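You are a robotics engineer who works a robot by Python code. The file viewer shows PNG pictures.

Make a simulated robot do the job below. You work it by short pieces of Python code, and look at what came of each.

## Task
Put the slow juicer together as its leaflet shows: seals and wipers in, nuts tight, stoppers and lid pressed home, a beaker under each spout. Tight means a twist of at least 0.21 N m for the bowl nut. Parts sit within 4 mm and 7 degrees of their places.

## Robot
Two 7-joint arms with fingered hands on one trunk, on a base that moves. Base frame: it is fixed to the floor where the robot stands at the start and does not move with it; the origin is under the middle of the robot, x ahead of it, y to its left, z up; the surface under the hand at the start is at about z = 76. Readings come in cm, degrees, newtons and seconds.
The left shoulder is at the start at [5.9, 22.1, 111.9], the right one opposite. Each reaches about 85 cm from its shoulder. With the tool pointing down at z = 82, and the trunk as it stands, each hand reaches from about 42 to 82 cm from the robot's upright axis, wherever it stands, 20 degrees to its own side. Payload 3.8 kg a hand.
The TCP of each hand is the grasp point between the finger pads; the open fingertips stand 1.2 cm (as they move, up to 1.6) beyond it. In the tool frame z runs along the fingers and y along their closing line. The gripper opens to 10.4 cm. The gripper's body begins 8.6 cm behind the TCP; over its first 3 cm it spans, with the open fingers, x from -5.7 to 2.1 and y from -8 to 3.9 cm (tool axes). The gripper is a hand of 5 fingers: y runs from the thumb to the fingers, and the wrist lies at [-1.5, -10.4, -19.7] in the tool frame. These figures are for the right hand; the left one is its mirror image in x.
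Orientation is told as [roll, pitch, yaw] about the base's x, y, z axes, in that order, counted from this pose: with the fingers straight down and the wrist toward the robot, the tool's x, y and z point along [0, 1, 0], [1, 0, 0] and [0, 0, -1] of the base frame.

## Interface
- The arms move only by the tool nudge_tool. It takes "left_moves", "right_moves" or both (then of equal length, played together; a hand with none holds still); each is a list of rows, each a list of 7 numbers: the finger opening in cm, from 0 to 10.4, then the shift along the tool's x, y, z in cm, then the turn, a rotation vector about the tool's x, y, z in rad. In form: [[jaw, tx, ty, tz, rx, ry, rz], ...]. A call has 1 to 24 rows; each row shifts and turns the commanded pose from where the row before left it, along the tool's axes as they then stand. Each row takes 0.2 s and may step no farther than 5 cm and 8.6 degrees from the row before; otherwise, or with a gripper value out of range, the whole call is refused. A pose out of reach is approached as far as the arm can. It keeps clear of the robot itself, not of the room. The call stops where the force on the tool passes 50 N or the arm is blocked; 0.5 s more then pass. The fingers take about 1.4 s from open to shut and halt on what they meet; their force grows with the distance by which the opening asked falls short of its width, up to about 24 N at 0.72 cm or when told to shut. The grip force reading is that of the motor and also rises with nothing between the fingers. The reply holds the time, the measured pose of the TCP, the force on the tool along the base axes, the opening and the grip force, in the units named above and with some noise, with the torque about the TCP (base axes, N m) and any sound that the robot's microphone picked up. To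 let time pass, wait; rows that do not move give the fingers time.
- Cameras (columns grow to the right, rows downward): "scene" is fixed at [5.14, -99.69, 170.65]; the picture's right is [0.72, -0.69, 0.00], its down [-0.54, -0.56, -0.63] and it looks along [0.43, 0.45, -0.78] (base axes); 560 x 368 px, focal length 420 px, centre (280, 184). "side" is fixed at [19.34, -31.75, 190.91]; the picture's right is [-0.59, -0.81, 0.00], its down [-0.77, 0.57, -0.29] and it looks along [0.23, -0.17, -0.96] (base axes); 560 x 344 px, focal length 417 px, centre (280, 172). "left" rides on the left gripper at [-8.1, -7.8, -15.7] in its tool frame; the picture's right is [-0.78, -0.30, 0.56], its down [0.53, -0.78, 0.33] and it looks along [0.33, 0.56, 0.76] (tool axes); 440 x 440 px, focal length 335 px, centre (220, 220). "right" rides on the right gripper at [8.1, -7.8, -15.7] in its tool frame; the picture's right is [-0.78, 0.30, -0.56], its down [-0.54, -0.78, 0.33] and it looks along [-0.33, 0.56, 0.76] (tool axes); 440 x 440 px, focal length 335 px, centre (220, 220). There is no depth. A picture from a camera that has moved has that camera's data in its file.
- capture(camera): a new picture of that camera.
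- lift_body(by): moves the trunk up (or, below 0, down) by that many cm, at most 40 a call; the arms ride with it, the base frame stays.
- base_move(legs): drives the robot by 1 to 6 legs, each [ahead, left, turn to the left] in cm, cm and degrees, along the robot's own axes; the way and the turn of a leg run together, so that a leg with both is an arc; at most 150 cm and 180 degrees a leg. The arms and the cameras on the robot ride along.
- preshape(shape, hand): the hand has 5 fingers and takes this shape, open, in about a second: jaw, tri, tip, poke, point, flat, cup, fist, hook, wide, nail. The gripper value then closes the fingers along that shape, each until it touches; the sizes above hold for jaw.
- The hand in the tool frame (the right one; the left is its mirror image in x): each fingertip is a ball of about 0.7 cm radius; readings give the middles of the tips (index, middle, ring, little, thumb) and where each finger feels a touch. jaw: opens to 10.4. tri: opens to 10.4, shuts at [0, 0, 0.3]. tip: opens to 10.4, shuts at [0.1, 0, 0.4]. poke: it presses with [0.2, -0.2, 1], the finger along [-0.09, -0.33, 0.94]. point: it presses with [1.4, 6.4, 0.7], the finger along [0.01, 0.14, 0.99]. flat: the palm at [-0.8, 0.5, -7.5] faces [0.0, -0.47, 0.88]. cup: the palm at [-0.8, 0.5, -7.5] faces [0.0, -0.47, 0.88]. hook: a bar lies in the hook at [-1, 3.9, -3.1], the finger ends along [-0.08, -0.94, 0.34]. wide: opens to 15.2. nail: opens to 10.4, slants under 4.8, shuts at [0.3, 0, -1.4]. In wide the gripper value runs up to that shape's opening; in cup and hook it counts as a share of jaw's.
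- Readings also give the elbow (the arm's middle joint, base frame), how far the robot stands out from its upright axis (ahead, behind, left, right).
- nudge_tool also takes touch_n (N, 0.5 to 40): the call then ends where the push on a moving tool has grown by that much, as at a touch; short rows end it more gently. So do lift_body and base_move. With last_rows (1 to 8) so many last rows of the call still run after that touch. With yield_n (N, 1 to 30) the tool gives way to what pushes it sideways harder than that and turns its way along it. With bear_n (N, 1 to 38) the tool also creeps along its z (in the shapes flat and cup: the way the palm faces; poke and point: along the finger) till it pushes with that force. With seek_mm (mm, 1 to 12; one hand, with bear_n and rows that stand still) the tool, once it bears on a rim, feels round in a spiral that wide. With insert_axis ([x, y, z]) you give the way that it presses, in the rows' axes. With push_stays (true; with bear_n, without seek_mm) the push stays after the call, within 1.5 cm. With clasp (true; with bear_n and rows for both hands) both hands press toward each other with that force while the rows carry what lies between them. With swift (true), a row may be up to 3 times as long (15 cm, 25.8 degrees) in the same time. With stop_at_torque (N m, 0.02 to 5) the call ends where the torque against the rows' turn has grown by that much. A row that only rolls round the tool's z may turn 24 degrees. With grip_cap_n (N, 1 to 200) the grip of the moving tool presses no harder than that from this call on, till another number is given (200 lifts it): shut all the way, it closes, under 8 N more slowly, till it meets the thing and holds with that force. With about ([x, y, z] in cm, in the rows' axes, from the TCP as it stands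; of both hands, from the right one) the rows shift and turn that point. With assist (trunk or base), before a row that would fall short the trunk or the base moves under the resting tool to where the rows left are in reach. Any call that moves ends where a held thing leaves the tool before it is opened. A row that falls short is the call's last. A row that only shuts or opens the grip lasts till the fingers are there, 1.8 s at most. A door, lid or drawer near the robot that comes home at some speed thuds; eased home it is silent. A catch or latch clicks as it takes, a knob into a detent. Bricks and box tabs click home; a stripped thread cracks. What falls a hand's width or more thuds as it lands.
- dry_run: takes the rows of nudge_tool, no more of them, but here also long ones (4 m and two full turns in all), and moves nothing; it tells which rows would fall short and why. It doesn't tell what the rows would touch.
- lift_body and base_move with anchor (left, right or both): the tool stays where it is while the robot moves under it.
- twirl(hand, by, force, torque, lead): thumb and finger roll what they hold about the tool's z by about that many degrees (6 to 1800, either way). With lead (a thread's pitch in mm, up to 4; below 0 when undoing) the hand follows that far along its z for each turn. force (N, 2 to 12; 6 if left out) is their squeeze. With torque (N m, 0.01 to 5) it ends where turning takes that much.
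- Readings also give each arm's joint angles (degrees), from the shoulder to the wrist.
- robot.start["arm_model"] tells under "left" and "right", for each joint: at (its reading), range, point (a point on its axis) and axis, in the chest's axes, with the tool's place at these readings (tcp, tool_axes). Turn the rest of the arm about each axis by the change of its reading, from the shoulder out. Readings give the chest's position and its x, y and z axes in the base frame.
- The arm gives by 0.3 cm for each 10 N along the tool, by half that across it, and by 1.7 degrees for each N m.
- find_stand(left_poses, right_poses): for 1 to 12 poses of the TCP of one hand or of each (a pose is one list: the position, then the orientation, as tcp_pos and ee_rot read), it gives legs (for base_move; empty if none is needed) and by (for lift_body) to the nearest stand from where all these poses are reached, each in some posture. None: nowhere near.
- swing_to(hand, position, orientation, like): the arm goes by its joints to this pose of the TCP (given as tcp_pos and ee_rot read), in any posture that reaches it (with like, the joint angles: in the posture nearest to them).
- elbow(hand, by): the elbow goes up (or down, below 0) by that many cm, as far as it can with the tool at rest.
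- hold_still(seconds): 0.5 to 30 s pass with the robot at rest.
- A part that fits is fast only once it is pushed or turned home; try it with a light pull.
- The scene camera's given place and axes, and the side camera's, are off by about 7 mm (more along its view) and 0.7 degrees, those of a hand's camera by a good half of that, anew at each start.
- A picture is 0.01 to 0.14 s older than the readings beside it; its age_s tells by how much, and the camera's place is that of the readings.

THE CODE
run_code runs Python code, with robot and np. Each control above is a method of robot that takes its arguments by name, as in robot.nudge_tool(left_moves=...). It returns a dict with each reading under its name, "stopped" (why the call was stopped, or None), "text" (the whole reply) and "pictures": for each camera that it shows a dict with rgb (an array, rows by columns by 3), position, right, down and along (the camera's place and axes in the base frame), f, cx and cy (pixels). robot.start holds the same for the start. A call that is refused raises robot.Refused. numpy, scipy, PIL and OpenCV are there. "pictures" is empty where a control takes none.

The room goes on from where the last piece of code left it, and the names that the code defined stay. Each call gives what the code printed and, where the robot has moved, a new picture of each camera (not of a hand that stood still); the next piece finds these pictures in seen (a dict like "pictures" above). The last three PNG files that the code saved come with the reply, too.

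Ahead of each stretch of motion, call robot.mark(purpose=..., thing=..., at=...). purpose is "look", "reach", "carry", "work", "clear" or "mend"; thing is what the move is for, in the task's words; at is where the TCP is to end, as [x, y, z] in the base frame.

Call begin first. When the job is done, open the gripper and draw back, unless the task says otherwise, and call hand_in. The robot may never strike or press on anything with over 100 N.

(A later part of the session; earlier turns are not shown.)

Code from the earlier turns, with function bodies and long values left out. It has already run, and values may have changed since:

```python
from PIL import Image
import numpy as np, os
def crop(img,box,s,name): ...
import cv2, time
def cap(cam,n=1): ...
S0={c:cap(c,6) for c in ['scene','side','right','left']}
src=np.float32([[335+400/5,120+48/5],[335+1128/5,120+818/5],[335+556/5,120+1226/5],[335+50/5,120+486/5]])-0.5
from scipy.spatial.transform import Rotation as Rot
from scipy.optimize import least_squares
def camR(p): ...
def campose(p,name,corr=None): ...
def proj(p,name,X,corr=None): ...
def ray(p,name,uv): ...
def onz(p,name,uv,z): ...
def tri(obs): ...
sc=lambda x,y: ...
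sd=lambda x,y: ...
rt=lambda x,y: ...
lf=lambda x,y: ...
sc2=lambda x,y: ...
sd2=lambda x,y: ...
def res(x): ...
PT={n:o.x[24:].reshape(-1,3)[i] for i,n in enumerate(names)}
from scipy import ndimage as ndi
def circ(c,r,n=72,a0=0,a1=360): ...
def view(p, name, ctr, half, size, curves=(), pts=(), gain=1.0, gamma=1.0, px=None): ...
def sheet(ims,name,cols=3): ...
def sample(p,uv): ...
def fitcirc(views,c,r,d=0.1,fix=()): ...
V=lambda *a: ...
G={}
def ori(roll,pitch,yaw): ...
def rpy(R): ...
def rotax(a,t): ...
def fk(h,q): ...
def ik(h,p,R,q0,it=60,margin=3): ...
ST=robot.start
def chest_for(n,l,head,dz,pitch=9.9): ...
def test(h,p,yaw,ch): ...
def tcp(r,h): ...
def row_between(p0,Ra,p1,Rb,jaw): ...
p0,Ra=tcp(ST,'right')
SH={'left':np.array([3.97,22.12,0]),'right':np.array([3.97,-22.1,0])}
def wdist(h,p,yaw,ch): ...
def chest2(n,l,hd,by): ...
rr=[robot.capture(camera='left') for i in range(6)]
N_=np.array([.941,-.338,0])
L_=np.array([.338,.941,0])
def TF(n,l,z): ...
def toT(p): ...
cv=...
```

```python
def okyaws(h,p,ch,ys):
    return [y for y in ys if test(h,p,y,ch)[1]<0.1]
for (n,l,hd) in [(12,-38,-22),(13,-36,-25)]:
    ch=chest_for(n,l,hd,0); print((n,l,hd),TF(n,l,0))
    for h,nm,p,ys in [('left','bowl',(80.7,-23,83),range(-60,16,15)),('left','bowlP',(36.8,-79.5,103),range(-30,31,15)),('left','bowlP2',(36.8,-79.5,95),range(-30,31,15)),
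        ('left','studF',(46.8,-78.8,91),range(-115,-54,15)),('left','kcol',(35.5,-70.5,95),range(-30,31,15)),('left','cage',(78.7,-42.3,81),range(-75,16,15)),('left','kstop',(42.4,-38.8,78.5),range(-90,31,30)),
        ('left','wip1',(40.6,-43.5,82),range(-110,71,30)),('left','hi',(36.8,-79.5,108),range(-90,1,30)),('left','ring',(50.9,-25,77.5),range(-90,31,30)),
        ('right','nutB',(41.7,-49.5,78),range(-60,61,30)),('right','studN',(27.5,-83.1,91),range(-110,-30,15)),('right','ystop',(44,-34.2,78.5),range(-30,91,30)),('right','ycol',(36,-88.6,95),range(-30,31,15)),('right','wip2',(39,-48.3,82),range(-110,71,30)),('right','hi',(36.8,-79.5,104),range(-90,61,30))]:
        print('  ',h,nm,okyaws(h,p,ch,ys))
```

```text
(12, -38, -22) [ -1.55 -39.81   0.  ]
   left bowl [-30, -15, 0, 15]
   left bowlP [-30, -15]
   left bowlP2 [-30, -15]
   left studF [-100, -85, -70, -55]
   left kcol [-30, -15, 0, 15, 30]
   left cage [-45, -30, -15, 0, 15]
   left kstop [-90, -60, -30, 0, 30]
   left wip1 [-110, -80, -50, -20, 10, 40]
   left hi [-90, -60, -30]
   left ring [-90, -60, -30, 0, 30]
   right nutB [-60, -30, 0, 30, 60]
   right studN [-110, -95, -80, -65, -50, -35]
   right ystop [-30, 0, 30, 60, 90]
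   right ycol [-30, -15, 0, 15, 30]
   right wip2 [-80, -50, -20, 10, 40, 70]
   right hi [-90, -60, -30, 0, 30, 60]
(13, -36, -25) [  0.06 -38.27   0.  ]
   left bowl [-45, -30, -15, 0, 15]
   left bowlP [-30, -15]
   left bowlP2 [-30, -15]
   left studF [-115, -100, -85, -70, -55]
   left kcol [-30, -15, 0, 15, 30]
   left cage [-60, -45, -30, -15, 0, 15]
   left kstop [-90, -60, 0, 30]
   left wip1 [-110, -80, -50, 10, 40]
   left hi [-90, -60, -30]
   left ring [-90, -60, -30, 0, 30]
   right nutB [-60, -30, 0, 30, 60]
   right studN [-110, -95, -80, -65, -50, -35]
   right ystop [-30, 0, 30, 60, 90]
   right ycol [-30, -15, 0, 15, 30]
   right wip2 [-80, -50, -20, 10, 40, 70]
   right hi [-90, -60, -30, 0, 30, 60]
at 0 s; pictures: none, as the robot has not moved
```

```python
from scipy.spatial.transform import Slerp
LOG=[]; LAST=dict(robot.start); JAW={'left':10.4,'right':10.4}
def note_(r):
    global LAST
    if 'left_tcp_pos' in r or 'right_tcp_pos' in r:
        LAST={**LAST,**r}; LOG.append({k:v for k,v in r.items() if k!='pictures'}|{'cam':{c:{a:b for a,b in p.items() if a!='rgb'} for c,p in r.get('pictures',{}).items()}})
    return r
def cur(h): return tcp(LAST,h)
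def show(r,h,full=False):
    print('t',r.get('t'),'stopped:',r['stopped'])
    for hh in ([h] if h!='both' else ['left','right']):
        print(' ',hh,'pos',r[hh+'_tcp_pos'],'rot',r[hh+'_ee_rot'],'F',r[hh+'_wrist_force'],'T',r[hh+'_ft_torque'],'open',r[hh+'_opening'],'grip',r[hh+'_finger_force'])
        print('   q',r[hh+'_joint angles'],'elbow',r[hh+'_elbow'])
        if full: print('   tips',r[hh+'_fingertips'])
    known=('t:','left_tcp','left_ee','left_wrist','left_ft','left_open','left_finger','left_shape','left_joint','left_elbow','right_tcp','right_ee','right_wrist','right_ft','right_open','right_finger','right_shape','right_joint','right_elbow','trunk travel','robot x','stands out','chest')
    for ln in r['text'].split('\n'):
        if not ln.startswith(known): print('   |',ln)
def densify(start,wps,blend=4.0):
    # start,wps: (p,R,jaw); polyline with rounded corners
    K=[start]+list(wps); P=np.array([k[0] for k in K],float); Rs=Rot.from_matrix([k[1] for k in K]); J=np.array([k[2] for k in K],float)
    seg=np.array([max(np.linalg.norm(P[i+1]-P[i]),np.degrees((Rs[i].inv()*Rs[i+1]).magnitude())*0.5,1e-3) for i in range(len(K)-1)])
    S=np.r_[0,np.cumsum(seg)]; sl=Slerp(S,Rs)
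    def lin(s):
        s=min(max(s,0),S[-1]); return np.array([np.interp(s,S,P[:,k]) for k in range(3)]),sl(s),np.interp(s,S,J)
    def f(s):
        for i in range(1,len(K)-1):
            b=min(blend,seg[i-1]*0.5,seg[i]*0.5)
            if abs(s-S[i])<b:
                u=(s-S[i]+b)/(2*b); a=lin(S[i]-b); c=lin(S[i]+b); m=lin(S[i])
                p=(1-u)**2*a[0]+2*u*(1-u)*m[0]+u*u*c[0]
                rv=(1-u)**2*(m[1].inv()*a[1]).as_rotvec()+u*u*(m[1].inv()*c[1]).as_rotvec()
                return p,(m[1]*Rot.from_rotvec(rv)).as_matrix(),lin(s)[2]
        p,r,j=lin(s); return p,r.as_matrix(),j
    return f,S[-1]
def profile(n,ramp=2):
    w=np.array([min(1,(i+0.6)/(ramp+0.6),(n-i-0.4)/(ramp+0.6)) for i in range(n)]); return np.cumsum(w)/w.sum()
def plan(h,wps,v=4.0,blend=4.0,n=None,start=None,ramp=2):
    p0,Ra=cur(h) if start is None else start[:2]; j0=JAW[h] if start is None else start[2]
    W=[];j=j0;R=Ra
    for w in wps:
        if w[1] is not None: R=ori(0,0,w[1]) if np.isscalar(w[1]) else (ori(*w[1]) if np.shape(w[1])==(3,) else w[1])
        if len(w)>2 and w[2] is not None: j=w[2]
        W.append((np.array(w[0],float),R,j))
    f,Ltot=densify((p0,Ra,j0),W,blend)
    if n is None:
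        n=1
        while (np.diff(np.r_[0,profile(n,ramp)]).max()*Ltot>v): n+=1
    rows=[];pp,Rp=p0,Ra;poses=[]
    for u in profile(n,ramp):
        p,R,j=f(u*Ltot); rows.append([float(x) for x in row_between(pp,Rp,p,R,round(j,2))]); pp,Rp=p,R; poses.append((p,R))
    plan.poses=poses
    return rows
def send(h,rows,quiet=False,full=False,**kw):
    for i in range(0,len(rows),24):
        r=note_(robot.nudge_tool(**{h+'_moves':rows[i:i+24]},**kw))
        if r['stopped']: break
    JAW[h]=rows[-1][0]
    if not quiet: show(r,h,full)
    return r
def go(h,wps,v=4.0,blend=4.0,ramp=2,**kw): return send(h,plan(h,wps,v,blend,ramp=ramp),**kw)
def dry(h,wps,v=4.0,blend=4.0):
    rows=plan(h,wps,v,blend); n=len(rows)
    if n>24: rows=plan(h,wps,v,blend,n=24)
    r=robot.dry_run(**{h+'_moves':rows}); print(n,'rows:',r['text'].split('\n')[0]); return r
def mark(p,t,at): robot.mark(purpose=p,thing=t,at=[round(float(x),1) for x in at])
def shape(h,s):
    r=note_(robot.preshape(shape=s,hand=h)); JAW[h]=15.2 if s=='wide' else 10.4; print(s,r[h+'_opening'],r[h+'_fingertips']); return r
seal=np.array([50.9,-25.05,77.7])
wp=[((50.9,-25.05,92),-30,5.5),((50.9,-25.05,83.5),-30,4.6)]
d=dry('left',wp,blend=8)
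if d['text'].startswith('every'):
    mark('reach','shaft seal',(50.9,-25.05,77.8))
    shape('left','tri')
    r=go('left',wp,blend=8,full=True)
    I1=cap('left',4)
    sheet([view(I1,'left',seal,5,900,[circ(seal,1.25),circ(seal,0.8),circ(seal-[0,0,1.2],1.25)])],'a.png')
```

```text
12 rows: every row is in reach
tri 10.2 [[-0.88, 5.75, 0.27], [0.85, 5.87, 0.4], [2.57, -0.83, -4.95], [3.54, -0.89, -5.48], [-0.05, -5.95, 0.12]]
t 3.8 stopped: None
  left pos [50.95, -24.95, 83.45] rot [0.1, 0.1, -29.7] F [0.6, -0.3, 0.4] T [-0.01, 0.0, 0.01] open 4.53 grip 0.0
   q [89.0, -12.3, -92.8, 65.6, 49.8, -62.6, 57.6] elbow [33.42, 13.0, 106.5]
   tips [[-0.97, 2.92, 0.41], [0.9, 3.04, 0.43], [2.42, -0.78, -5.46], [3.56, -0.74, -6.14], [0.01, -3.13, 0.29]]
   | left joints allow a turn about the tool's z of: [70.0, -30.0]
at 4 s; pictures: scene, left, side, a.png
```

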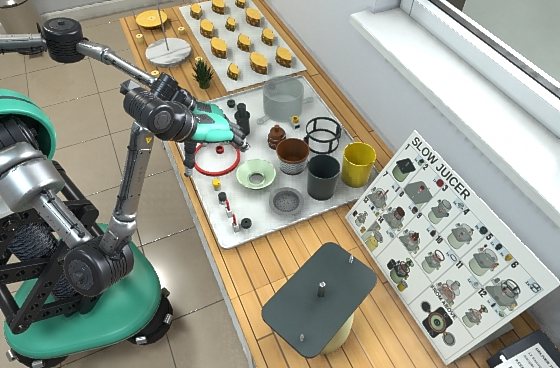

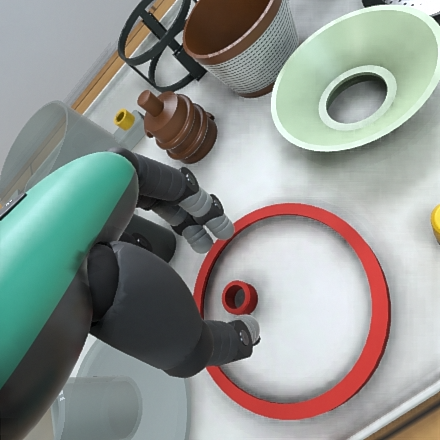

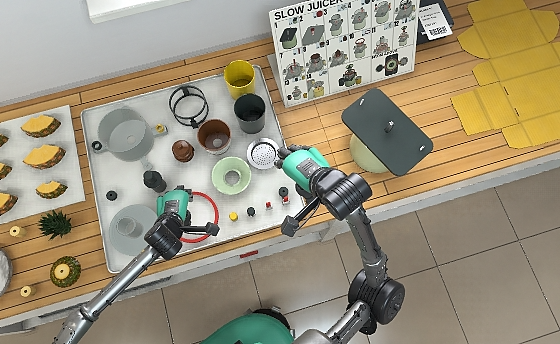

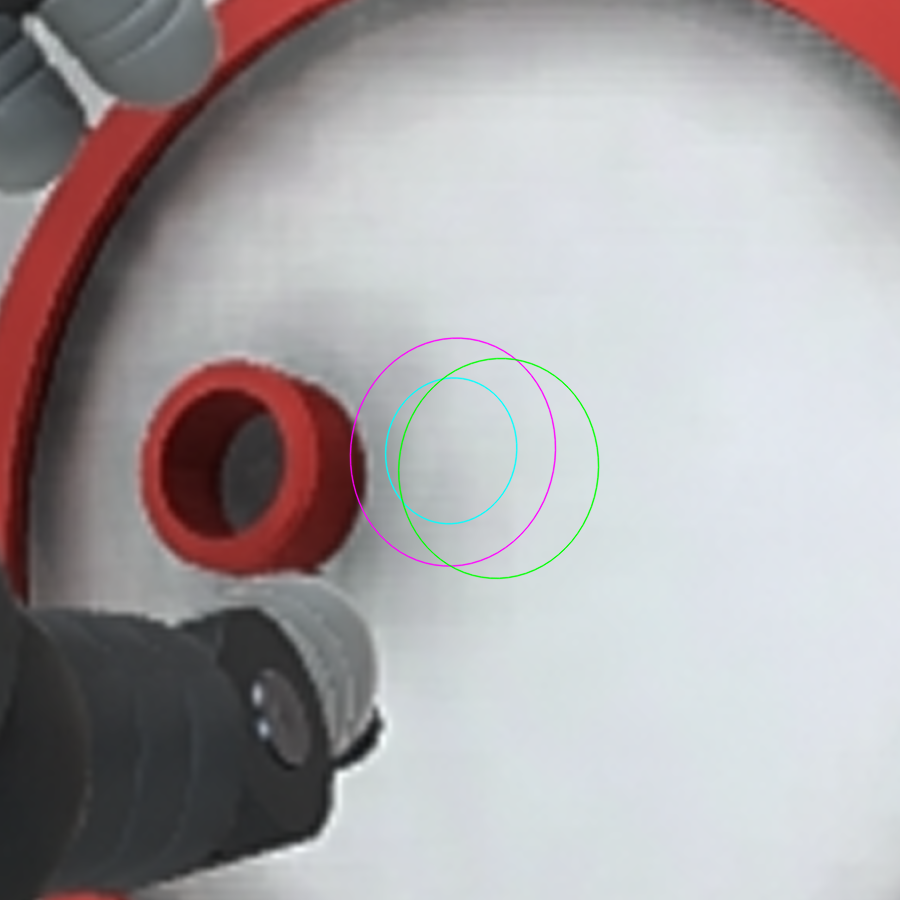

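```python
S1={c:cap(c,3) for c in ['scene','side']}
cv=[circ(seal,1.25),circ(G['ring'][:3],7.17)]
sheet([view(S0['scene'],'scene',seal,10,600,cv),view(S1['scene'],'scene',seal,10,600,cv),view(S0['side'],'side',seal,10,600,cv),view(S1['side'],'side',seal,10,600,cv)],'a.png',2)
allc=[circ(v[:3],v[3]) for v in G.values()]
sheet([view(I1,'left',None,0,1100,allc+[circ(seal,1.25)],pts=[PT['auger'],PT['ycollar'],PT['ystop']],px=(220,220,220))],'b.png')
d=np.abs(S0['scene']['rgb'].astype(int)-S1['scene']['rgb']).max(-1); d2=np.abs(S0['side']['rgb'].astype(int)-S1['side']['rgb']).max(-1)
Image.fromarray(np.clip(np.vstack([d,d2])*4,0,255).astype(np.uint8)).resize((1120,1424)).save('c.png')
print(I1['position'],I1['age_s'])
```

```text
[ 40.25 -28.08  99.13] 0.026
at 4 s; pictures: a.png, b.png, c.png
```

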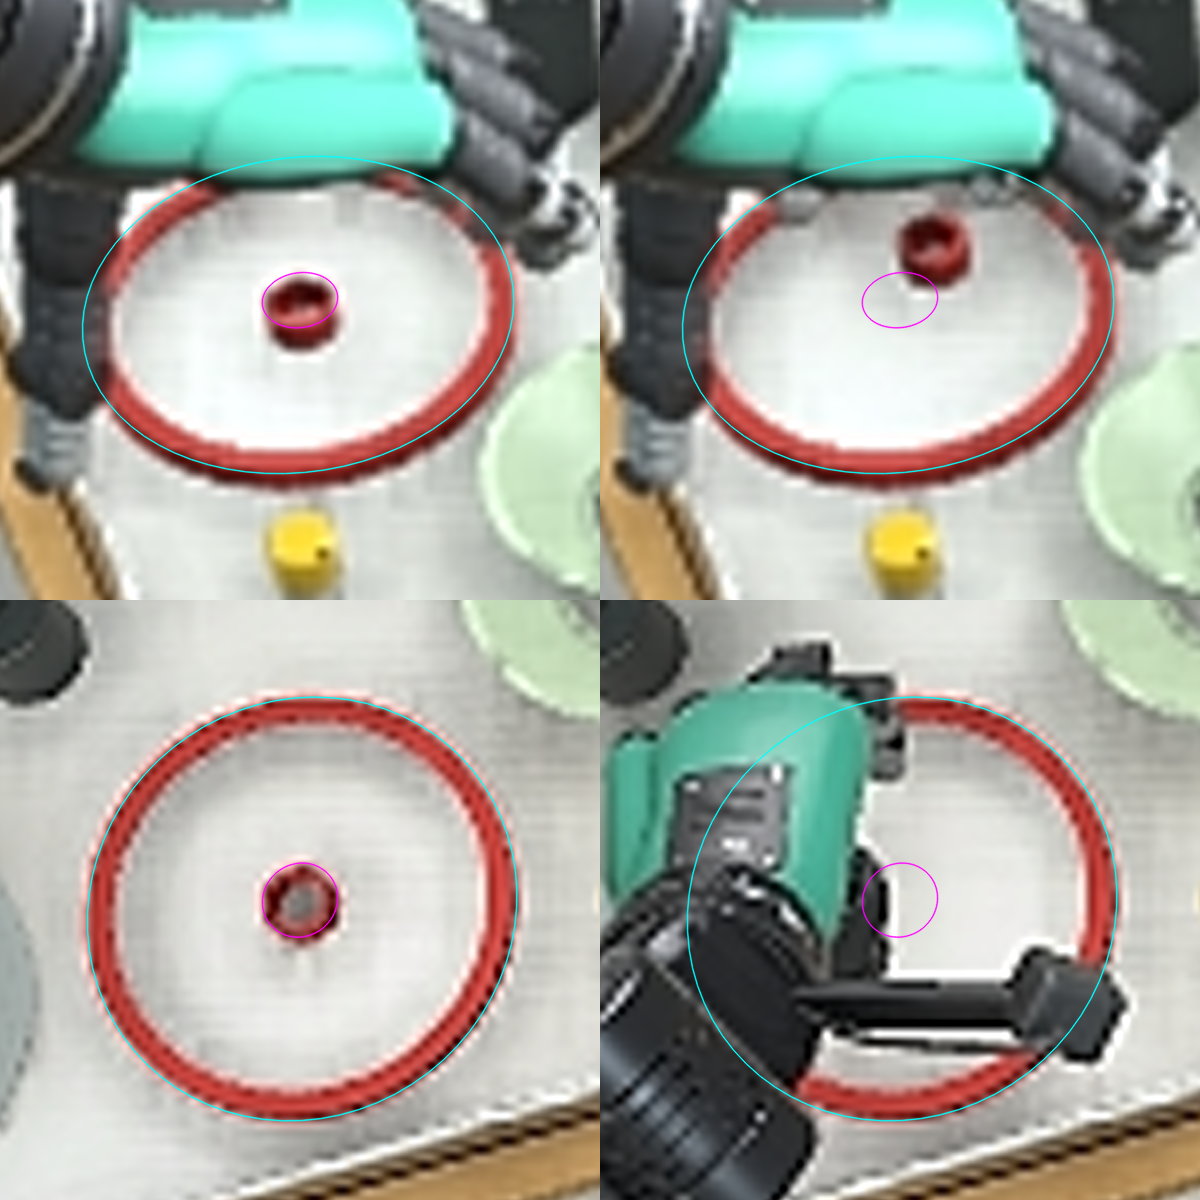

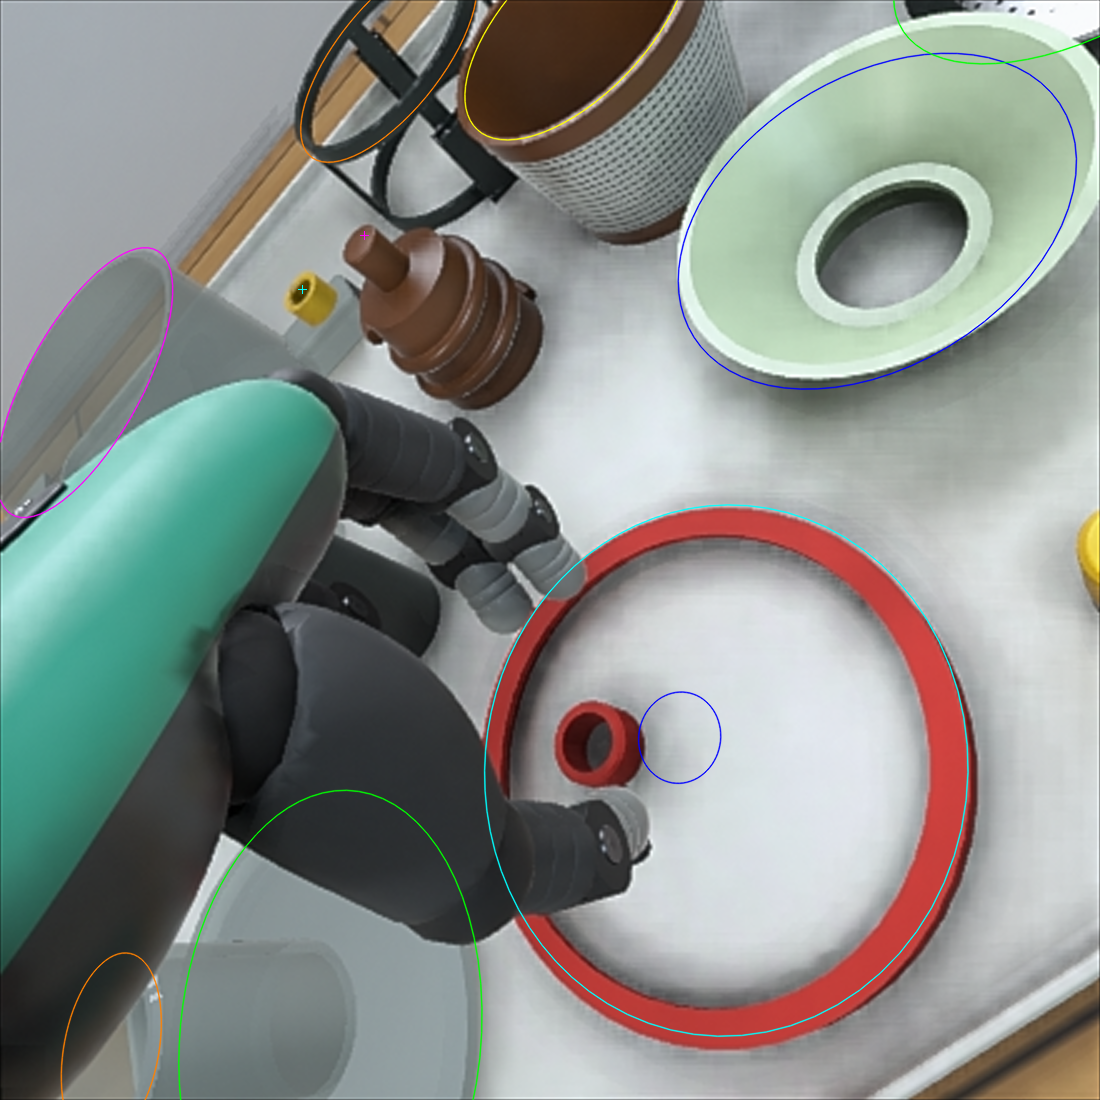

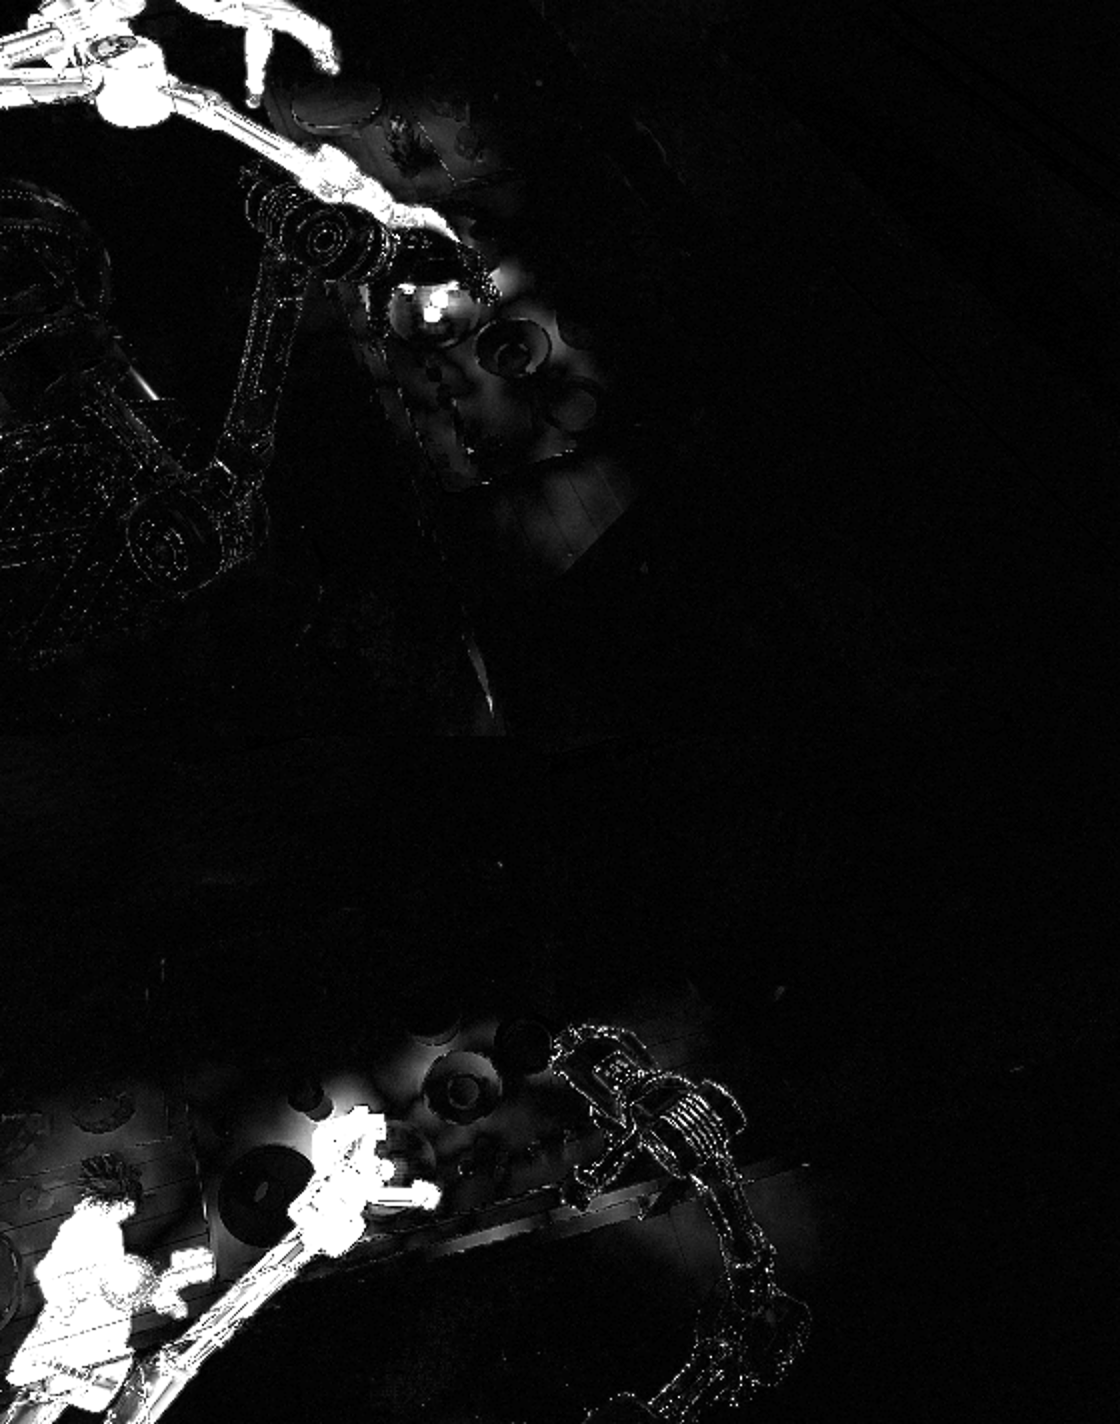

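```python
VIEWS={'scene':(S0['scene'],'scene'),'side':(S0['side'],'side'),'right':(S0['right'],'right'),'left':(S0['left'],'left'),'I1':(I1,'left')}
def edgepts(p,name,c,r,w=2.0,n=90,a0=0,a1=360,minc=12,sign=None):
    # subpixel edge points near the projected circle, searched along the image normal +-w px
    X=circ(c,r,n,a0,a1); uv=proj(p,name,X); tg=np.gradient(uv,axis=0); nr=np.stack([tg[:,1],-tg[:,0]],1); nr/=np.linalg.norm(nr,axis=1)[:,None]
    out_=proj(p,name,circ(c,r+0.05,n,a0,a1))-uv; nr*=np.sign((nr*out_).sum(1))[:,None]
    s=np.arange(-w-0.5,w+0.51,0.125); pr=sample(p,uv[:,None]+s[None,:,None]*nr[:,None])
    g=pr[:,8:]-pr[:,:-8]; ss=s[4:-4]
    mag=np.linalg.norm(g,axis=-1) if sign is None else g@np.asarray(sign,float)
    mag=ndi.gaussian_filter1d(mag,2,axis=1)
    k=mag.argmax(1); ok=(k>0)&(k<len(ss)-1)&(mag.max(1)>minc)&(uv.min(1)>3)&(uv[:,0]<p['rgb'].shape[1]-3)&(uv[:,1]<p['rgb'].shape[0]-3)
    return (uv+ss[k][:,None]*nr)[ok]
def cres(p,name,uv,c,r,corr=None):
    # pixel distance of edge points from a level circle
    t,R=campose(p,name,corr)
    def rad(uv):
        d=np.c_[(uv[:,0]-p['cx'])/p['f'],(uv[:,1]-p['cy'])/p['f'],np.ones(len(uv))]@R.T
        X=t+d*((c[2]-t[2])/d[:,2])[:,None]; return np.hypot(X[:,0]-c[0],X[:,1]-c[1])
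    r0=rad(uv); gx=(rad(uv+[0.1,0])-r0)*10; gy=(rad(uv+[0,0.1])-r0)*10
    return (r0-r)/np.hypot(gx,gy)
def fitc(views,c,r,fix=(),w=2.0,it=3,**kw):
    x=np.array([*c,r],float); fr=[i for i in range(4) if i not in fix]
    for k in range(it):
        E=[edgepts(v[0],v[1],x[:3],x[3],w=w if k==0 else min(w,1.5),**{**kw,**(v[2] if len(v)>2 else {})}) for v in views]
        def f(y):
            xx=x.copy(); xx[fr]=y; return np.concatenate([cres(v[0],v[1],e,xx[:3],xx[3]) for v,e in zip(views,E) if len(e)])
        o=least_squares(f,x[fr],loss='soft_l1',f_scale=0.3); x[fr]=o.x
    fitc.E=E; fitc.rms=np.median(np.abs(o.fun)); return x
o_,s_=None,None
im=view(I1,'left',seal,5,900); o_,s_=view.last
c0=onz(I1,'left',o_+np.array([223,463])/s_,77.7); print(c0)
si=fitc([(I1,'left')],c0,0.8,fix=(2,),w=3); print('inner',si,fitc.rms)
print('scene',onz(S1['scene'],'scene',(lambda _:view.last[0]+np.array([333,239])/view.last[1])(view(S1['scene'],'scene',seal,10,600)),77.7))
ro=fitc([(I1,'left'),(S0['right'],'right'),(S0['side'],'side')],G['ring'][:3],7.2,w=3); print('ring outer',ro,fitc.rms)
ri=fitc([(I1,'left'),(S0['right'],'right'),(S0['side'],'side')],G['ring'][:3],6.3,w=3); print('ring inner',ri,fitc.rms)
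cv=[circ(si[:3],si[3]),circ(si[:3],1.17),circ(si[:3]-[0,0,1.3],1.2),circ(ro[:3],ro[3]),circ(ri[:3],ri[3])]
p_,R_=cur('left'); tips=[p_+R_@np.array(t) for t in LAST['left_fingertips']]
sheet([view(I1,'left',si[:3],4,700,cv,tips),view(I1,'left',seal,9,700,cv,tips)],'a.png')
```

```text
[ 53.29 -23.31  77.7 ]
inner [ 53.31 -23.3   77.7    0.88] 0.11455633672875723
scene [ 53.45 -23.61  77.7 ]
ring outer [ 50.9  -24.93  77.     7.25] 0.2725946964626488
ring inner [ 50.94 -24.96  77.13   6.28] 0.2057876223251873
at 4 s; pictures: a.png
```

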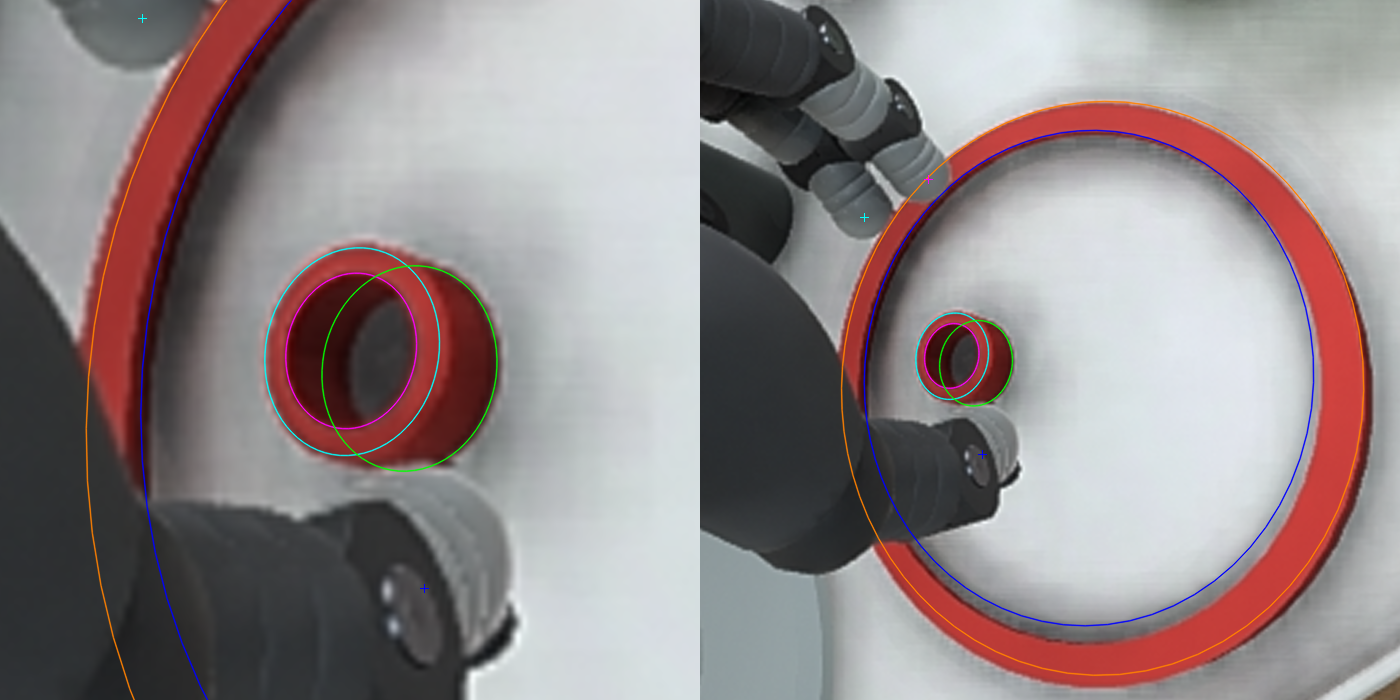

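```python
mark('reach','shaft seal',(53.3,-23.35,77.75))
r=go('left',[((53.3,-23.35,81),-30,3.8),((53.3,-23.35,77.75),-30,3.8)],v=2.0,blend=2,full=True)
I2=cap('left',4)
p_,R_=cur('left'); tips=[p_+R_@np.array(t) for t in LAST['left_fingertips']]
sheet([view(I2,'left',si[:3],4,700,cv,tips)],'a.png')
```

```text
t 5.8 stopped: None
  left pos [53.24, -23.44, 78.03] rot [0.0, -0.2, -30.4] F [-0.9, -0.7, 4.8] T [-0.05, -0.17, -0.01] open 3.8 grip 0.0
   q [80.9, -12.1, -91.3, 58.5, 44.0, -56.7, 52.0] elbow [32.08, 12.91, 102.62]
   tips [[-0.82, 2.58, 0.33], [0.9, 2.49, 0.23], [2.42, -0.78, -5.46], [3.76, -0.82, -6.21], [0.03, -2.71, 0.28]]
   | left_touch: [-, [1.13, 3.39, 0.43], -, -, -]
   | left joints allow a turn about the tool's z of: [60.0, -30.0]
at 6 s; pictures: scene, left, side, a.png
```

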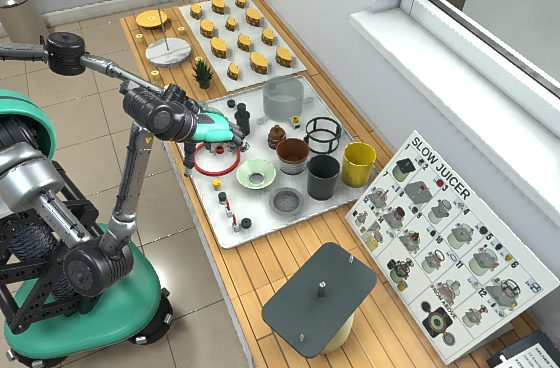

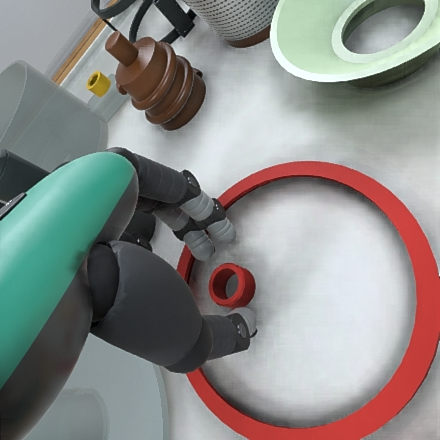

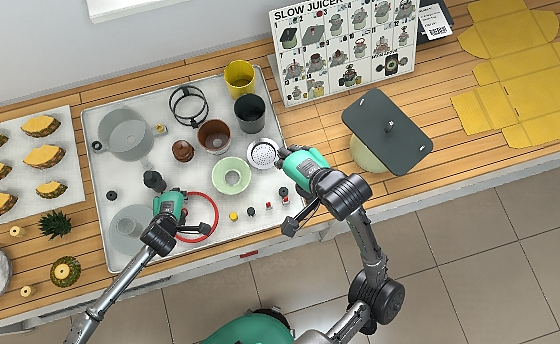

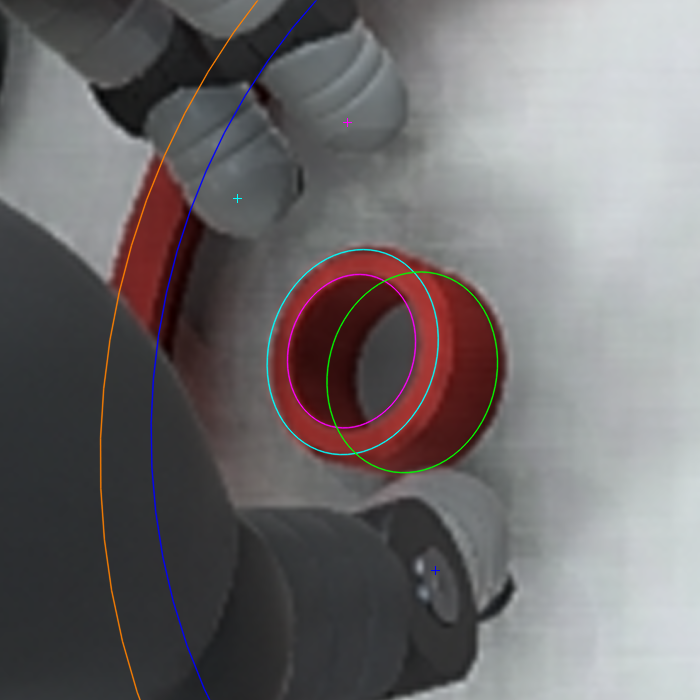

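```python
def grip(h,capn=None,j=0,n=1,**kw):
    if capn is not None: kw['grip_cap_n']=capn
    return send(h,[[j,0,0,0,0,0,0]]*n,full=True,**kw)
r=grip('left',10)
I3=cap('left',4)
p_,R_=cur('left'); tips=[p_+R_@np.array(t) for t in LAST['left_fingertips']]
sheet([view(I3,'left',si[:3],4,700,cv,tips)],'a.png')
```

```text
t 7.0 stopped: None
  left pos [53.3, -23.47, 77.78] rot [0.1, 0.2, -30.3] F [1.0, 0.3, 0.1] T [0.01, 0.0, 0.05] open 1.78 grip 6.9
   q [80.8, -12.2, -91.5, 58.2, 44.1, -56.6, 51.9] elbow [32.41, 13.22, 102.67]
   tips [[-0.86, 1.47, 0.46], [0.81, 1.5, 0.46], [2.49, -0.73, -5.69], [3.65, -0.83, -6.3], [-0.01, -1.77, 0.36]]
   | left_mean force: [0.14, -0.19, 1.46]
   | left_touch: [[-0.56, 1.01, 0.39], [0.66, 1.03, 0.38], -, -, [-0.1, -1.2, 0.36]]
   | right_mean force: [0.01, 0.0, 0.04]
   | left joints allow a turn about the tool's z of: [60.0, -30.0]
at 7 s; pictures: scene, left, side, a.png
```

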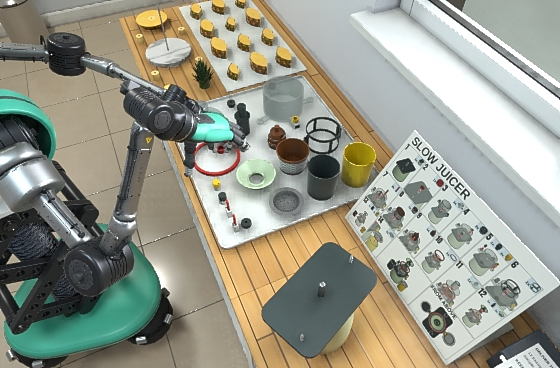

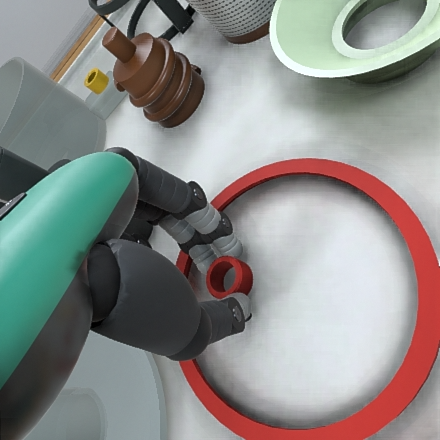

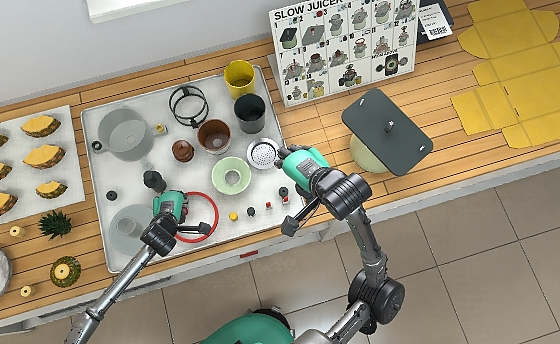

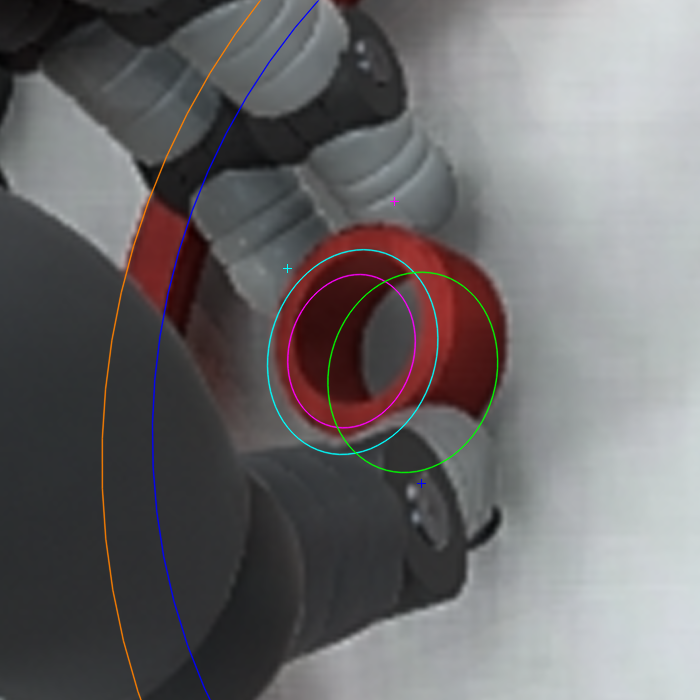

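```python
mark('carry','shaft seal',(36.8,-79.45,90.4))
r=go('left',[((53.3,-23.45,84),-30),((49.5,-19.9,100),-30)],v=4)
def arc(dx,dy,th):
    t=np.radians(th)
    if abs(t)<1e-6: return [dx,dy,0]
    Vm=np.array([[np.sin(t),-(1-np.cos(t))],[1-np.cos(t),np.sin(t)]])/t
    return [*map(float,np.linalg.solve(Vm,[dx,dy])),th]
if not r['stopped'] and r['left_opening']>1:
    leg=arc(0.3,-40.5,-25); print(leg)
    r=note_(robot.base_move(legs=[leg])); show(r,'both'); print(r['robot x, y, heading'],r['chest position'],r['chest axes'],r['stands out'])
    I4=cap('left',4)
    Image.fromarray(I4['rgb']).resize((1100,1100),Image.LANCZOS).save('a.png')
```

```text
t 9.3 stopped: None
  left pos [49.42, -19.6, 99.88] rot [-0.1, -0.2, -30.2] F [-0.6, -0.1, 0.0] T [0.0, 0.06, 0.01] open 1.76 grip 10.1
   q [107.5, 0.0, -84.7, 83.5, 66.4, -74.4, 56.6] elbow [34.88, 19.24, 116.08]
   | left_touch: [[-0.66, 0.98, 0.41], [0.64, 1.02, 0.28], -, -, [-0.1, -1.22, 0.34]]
   | left joints allow a turn about the tool's z of: [90.0, -60.0]
[9.13095451942108, -39.789949615021314, -25]
t 12.4 stopped: None
  left pos [37.46, -78.96, 99.73] rot [0.2, -0.1, -54.5] F [0.2, 0.0, 0.3] T [0.01, 0.01, 0.02] open 1.63 grip 9.9
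   q [107.5, -0.1, -84.7, 83.4, 66.4, -74.4, 56.6] elbow [40.04, -37.49, 115.41]
  right pos [13.1, -98.97, 106.81] rot [0.2, 0.0, -24.3] F [0.2, 0.1, -0.1] T [0.01, 0.04, 0.0] open 10.35 grip 0.2
   q [8.0, 59.5, 55.7, 119.5, 74.7, -111.5, 3.7] elbow [-12.99, -87.81, 98.71]
   | left_touch: [[-0.61, 0.97, 0.42], [0.69, 1.04, 0.42], -, -, [-0.03, -1.17, 0.3]]
[0.64, -40.49, -24.2] [2.38, -41.53, 112.43] [[0.8971, -0.4061, -0.1744], [0.4125, 0.9109, 0.0009], [0.1585, -0.0728, 0.9847]] [54.9, 38.3, 31.7, 54.7]
at 12 s; pictures: scene, right, left, side, a.png
```

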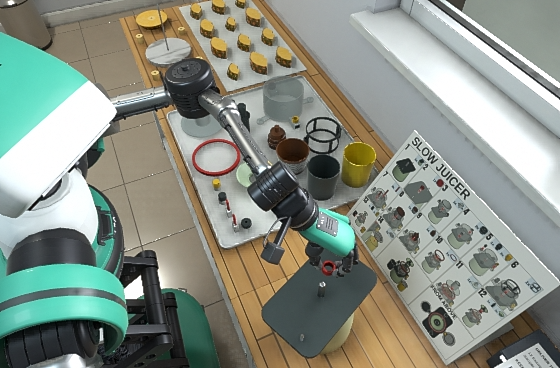

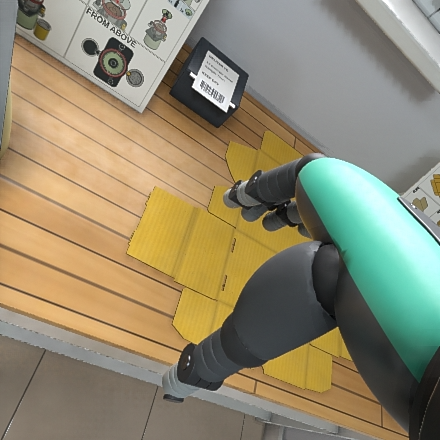

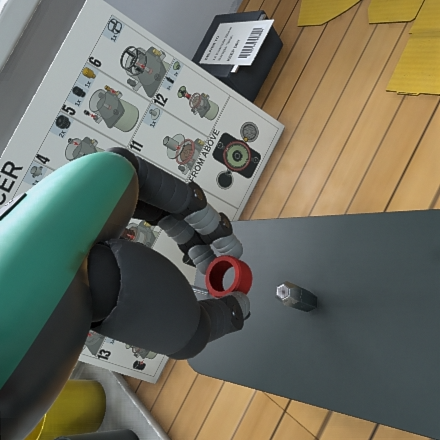

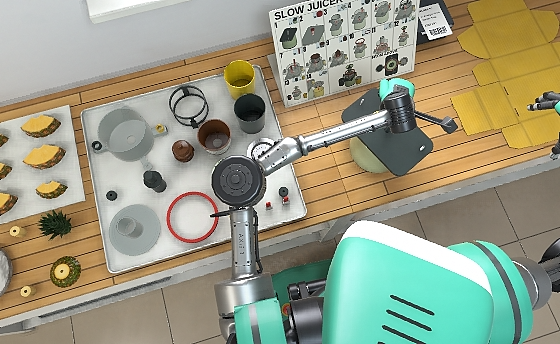

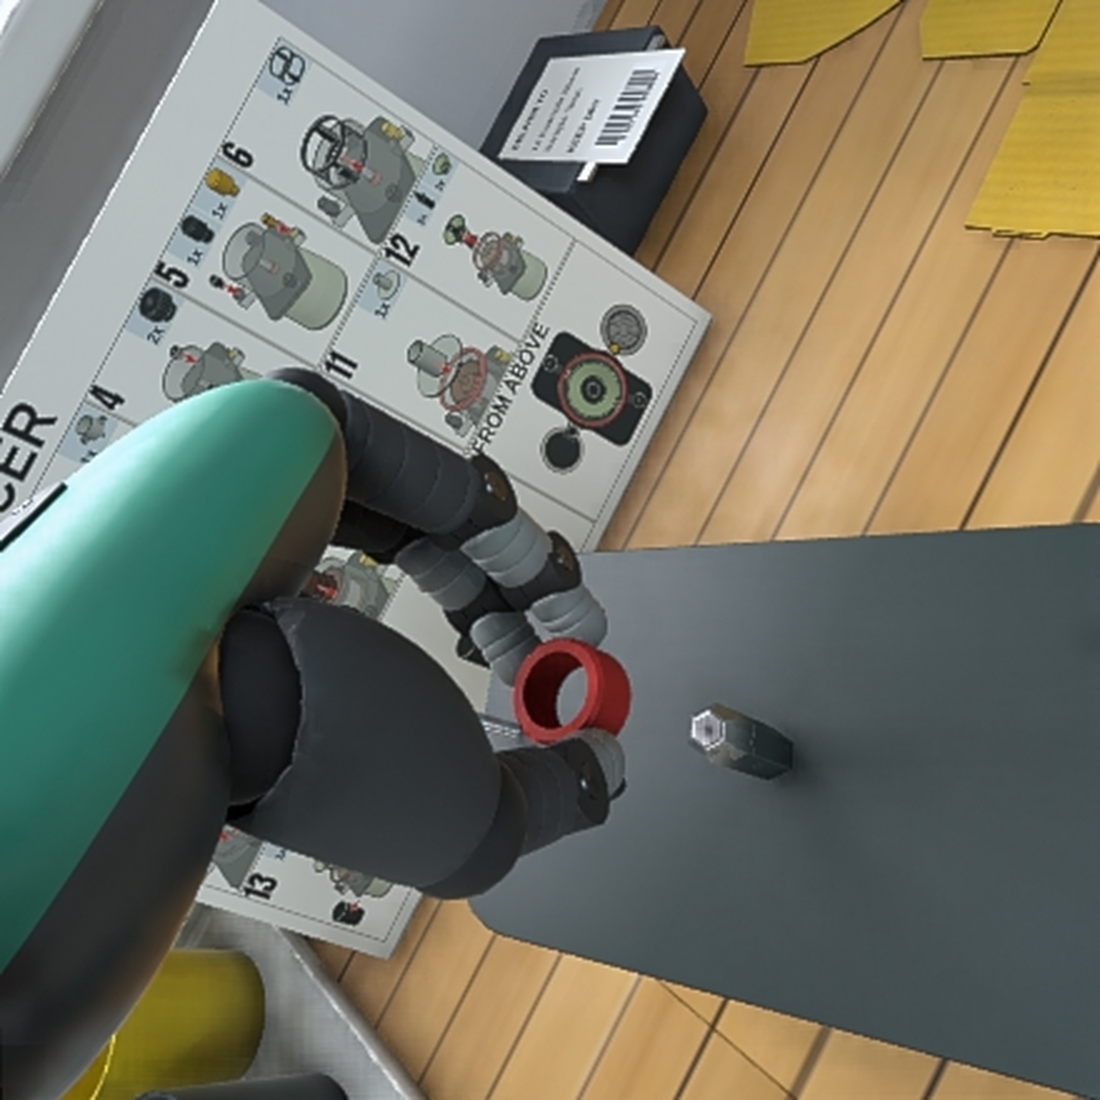

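```python
S2={c:cap(c,3) for c in ['scene','side','right']}
TC={'I1':None}
def grid(im,step=100):
    for k in range(0,im.shape[0],step):
        cv2.line(im,(k,0),(k,6),(255,255,0),1); cv2.line(im,(0,k),(6,k),(255,255,0),1)
    return im
ZV={}
def zoom(tag,p,name,ctr,half,size=500,**kw):
    im=view(p,name,ctr,half,size,**kw); ZV[tag]=(p,name,*view.last); cv2.putText(im,tag,(8,22),0,0.6,(255,255,0),1,cv2.LINE_AA); return im
def Z(tag,x,y,size=None):
    p,name,o,s=ZV[tag]
    if size: x%=size; y%=size
    return p,name,o+np.array([x,y])/s
p4,R4=cur('left'); sealH=p4+R4@np.array([0,-0.035,0.08])
sheet([zoom('a',I4,'left',PT['shaft'],2,pts=[PT['shaft'],PT['shaft0']]),zoom('b',I4,'left',sealH,2,curves=[circ(sealH,0.88)]),zoom('c',S2['scene'],'scene',sealH-[0,0,2.5],4.5,curves=[circ(sealH,0.88)],pts=[PT['shaft']]),
       zoom('d',I1,'left',PT['auger'],2,pts=[PT['auger']]),zoom('e',I2,'left',PT['auger'],2,pts=[PT['auger']]),zoom('f',S0['right'],'right',PT['auger'],2,pts=[PT['auger']]),
       zoom('g',I1,'left',PT['ycollar'],2,pts=[PT['ycollar']]),zoom('h',I2,'left',PT['ycollar'],2,pts=[PT['ycollar']]),zoom('i',S0['right'],'right',PT['ycollar'],2,pts=[PT['ycollar']])],'a.png')
# leaflet plane
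LC=[tri([(S0['scene'],'scene',src[3]+0.5),(S0['side'],'side',sd(1080,285))]),tri([(S0['scene'],'scene',src[2]+0.5),(I4,'left',(712/2.5,318/2.5))]),tri([(S0['scene'],'scene',src[1]+0.5),(I4,'left',(228/2.5,-12/2.5))]),tri([(S0['scene'],'scene',src[0]+0.5),(S0['side'],'side',(260+62/7,78/7))])]
print(np.array(LC))
def leaflet(p,name,W=1500,Hh=1050,box=(0,0,1,1)):
    bl,br,tr,tl=LC
    u=np.linspace(box[0],box[2],W)[None,:,None]; v=np.linspace(box[1],box[3],Hh)[:,None,None]
    X=(1-v)*((1-u)*tl+u*tr)+v*((1-u)*bl+u*br); q=(proj(p,name,X)-0.5).astype(np.float32)
    return cv2.remap(p['rgb'],q[...,0],q[...,1],cv2.INTER_LANCZOS4)
Image.fromarray(leaflet(I4,'left',1000,1300,(0.48,0.08,1,1))).save('b.png')
Image.fromarray(leaflet(S2['right'],'right',1300,900,(0.45,0.45,1,1))).save('c.png')
```

```text
[[  62.61  -65.78   76.53]
 [  49.11 -105.53   76.11]
 [  63.44 -110.16  102.3 ]
 [  76.74  -70.33  102.59]]
at 12 s; pictures: a.png, b.png, c.png
```

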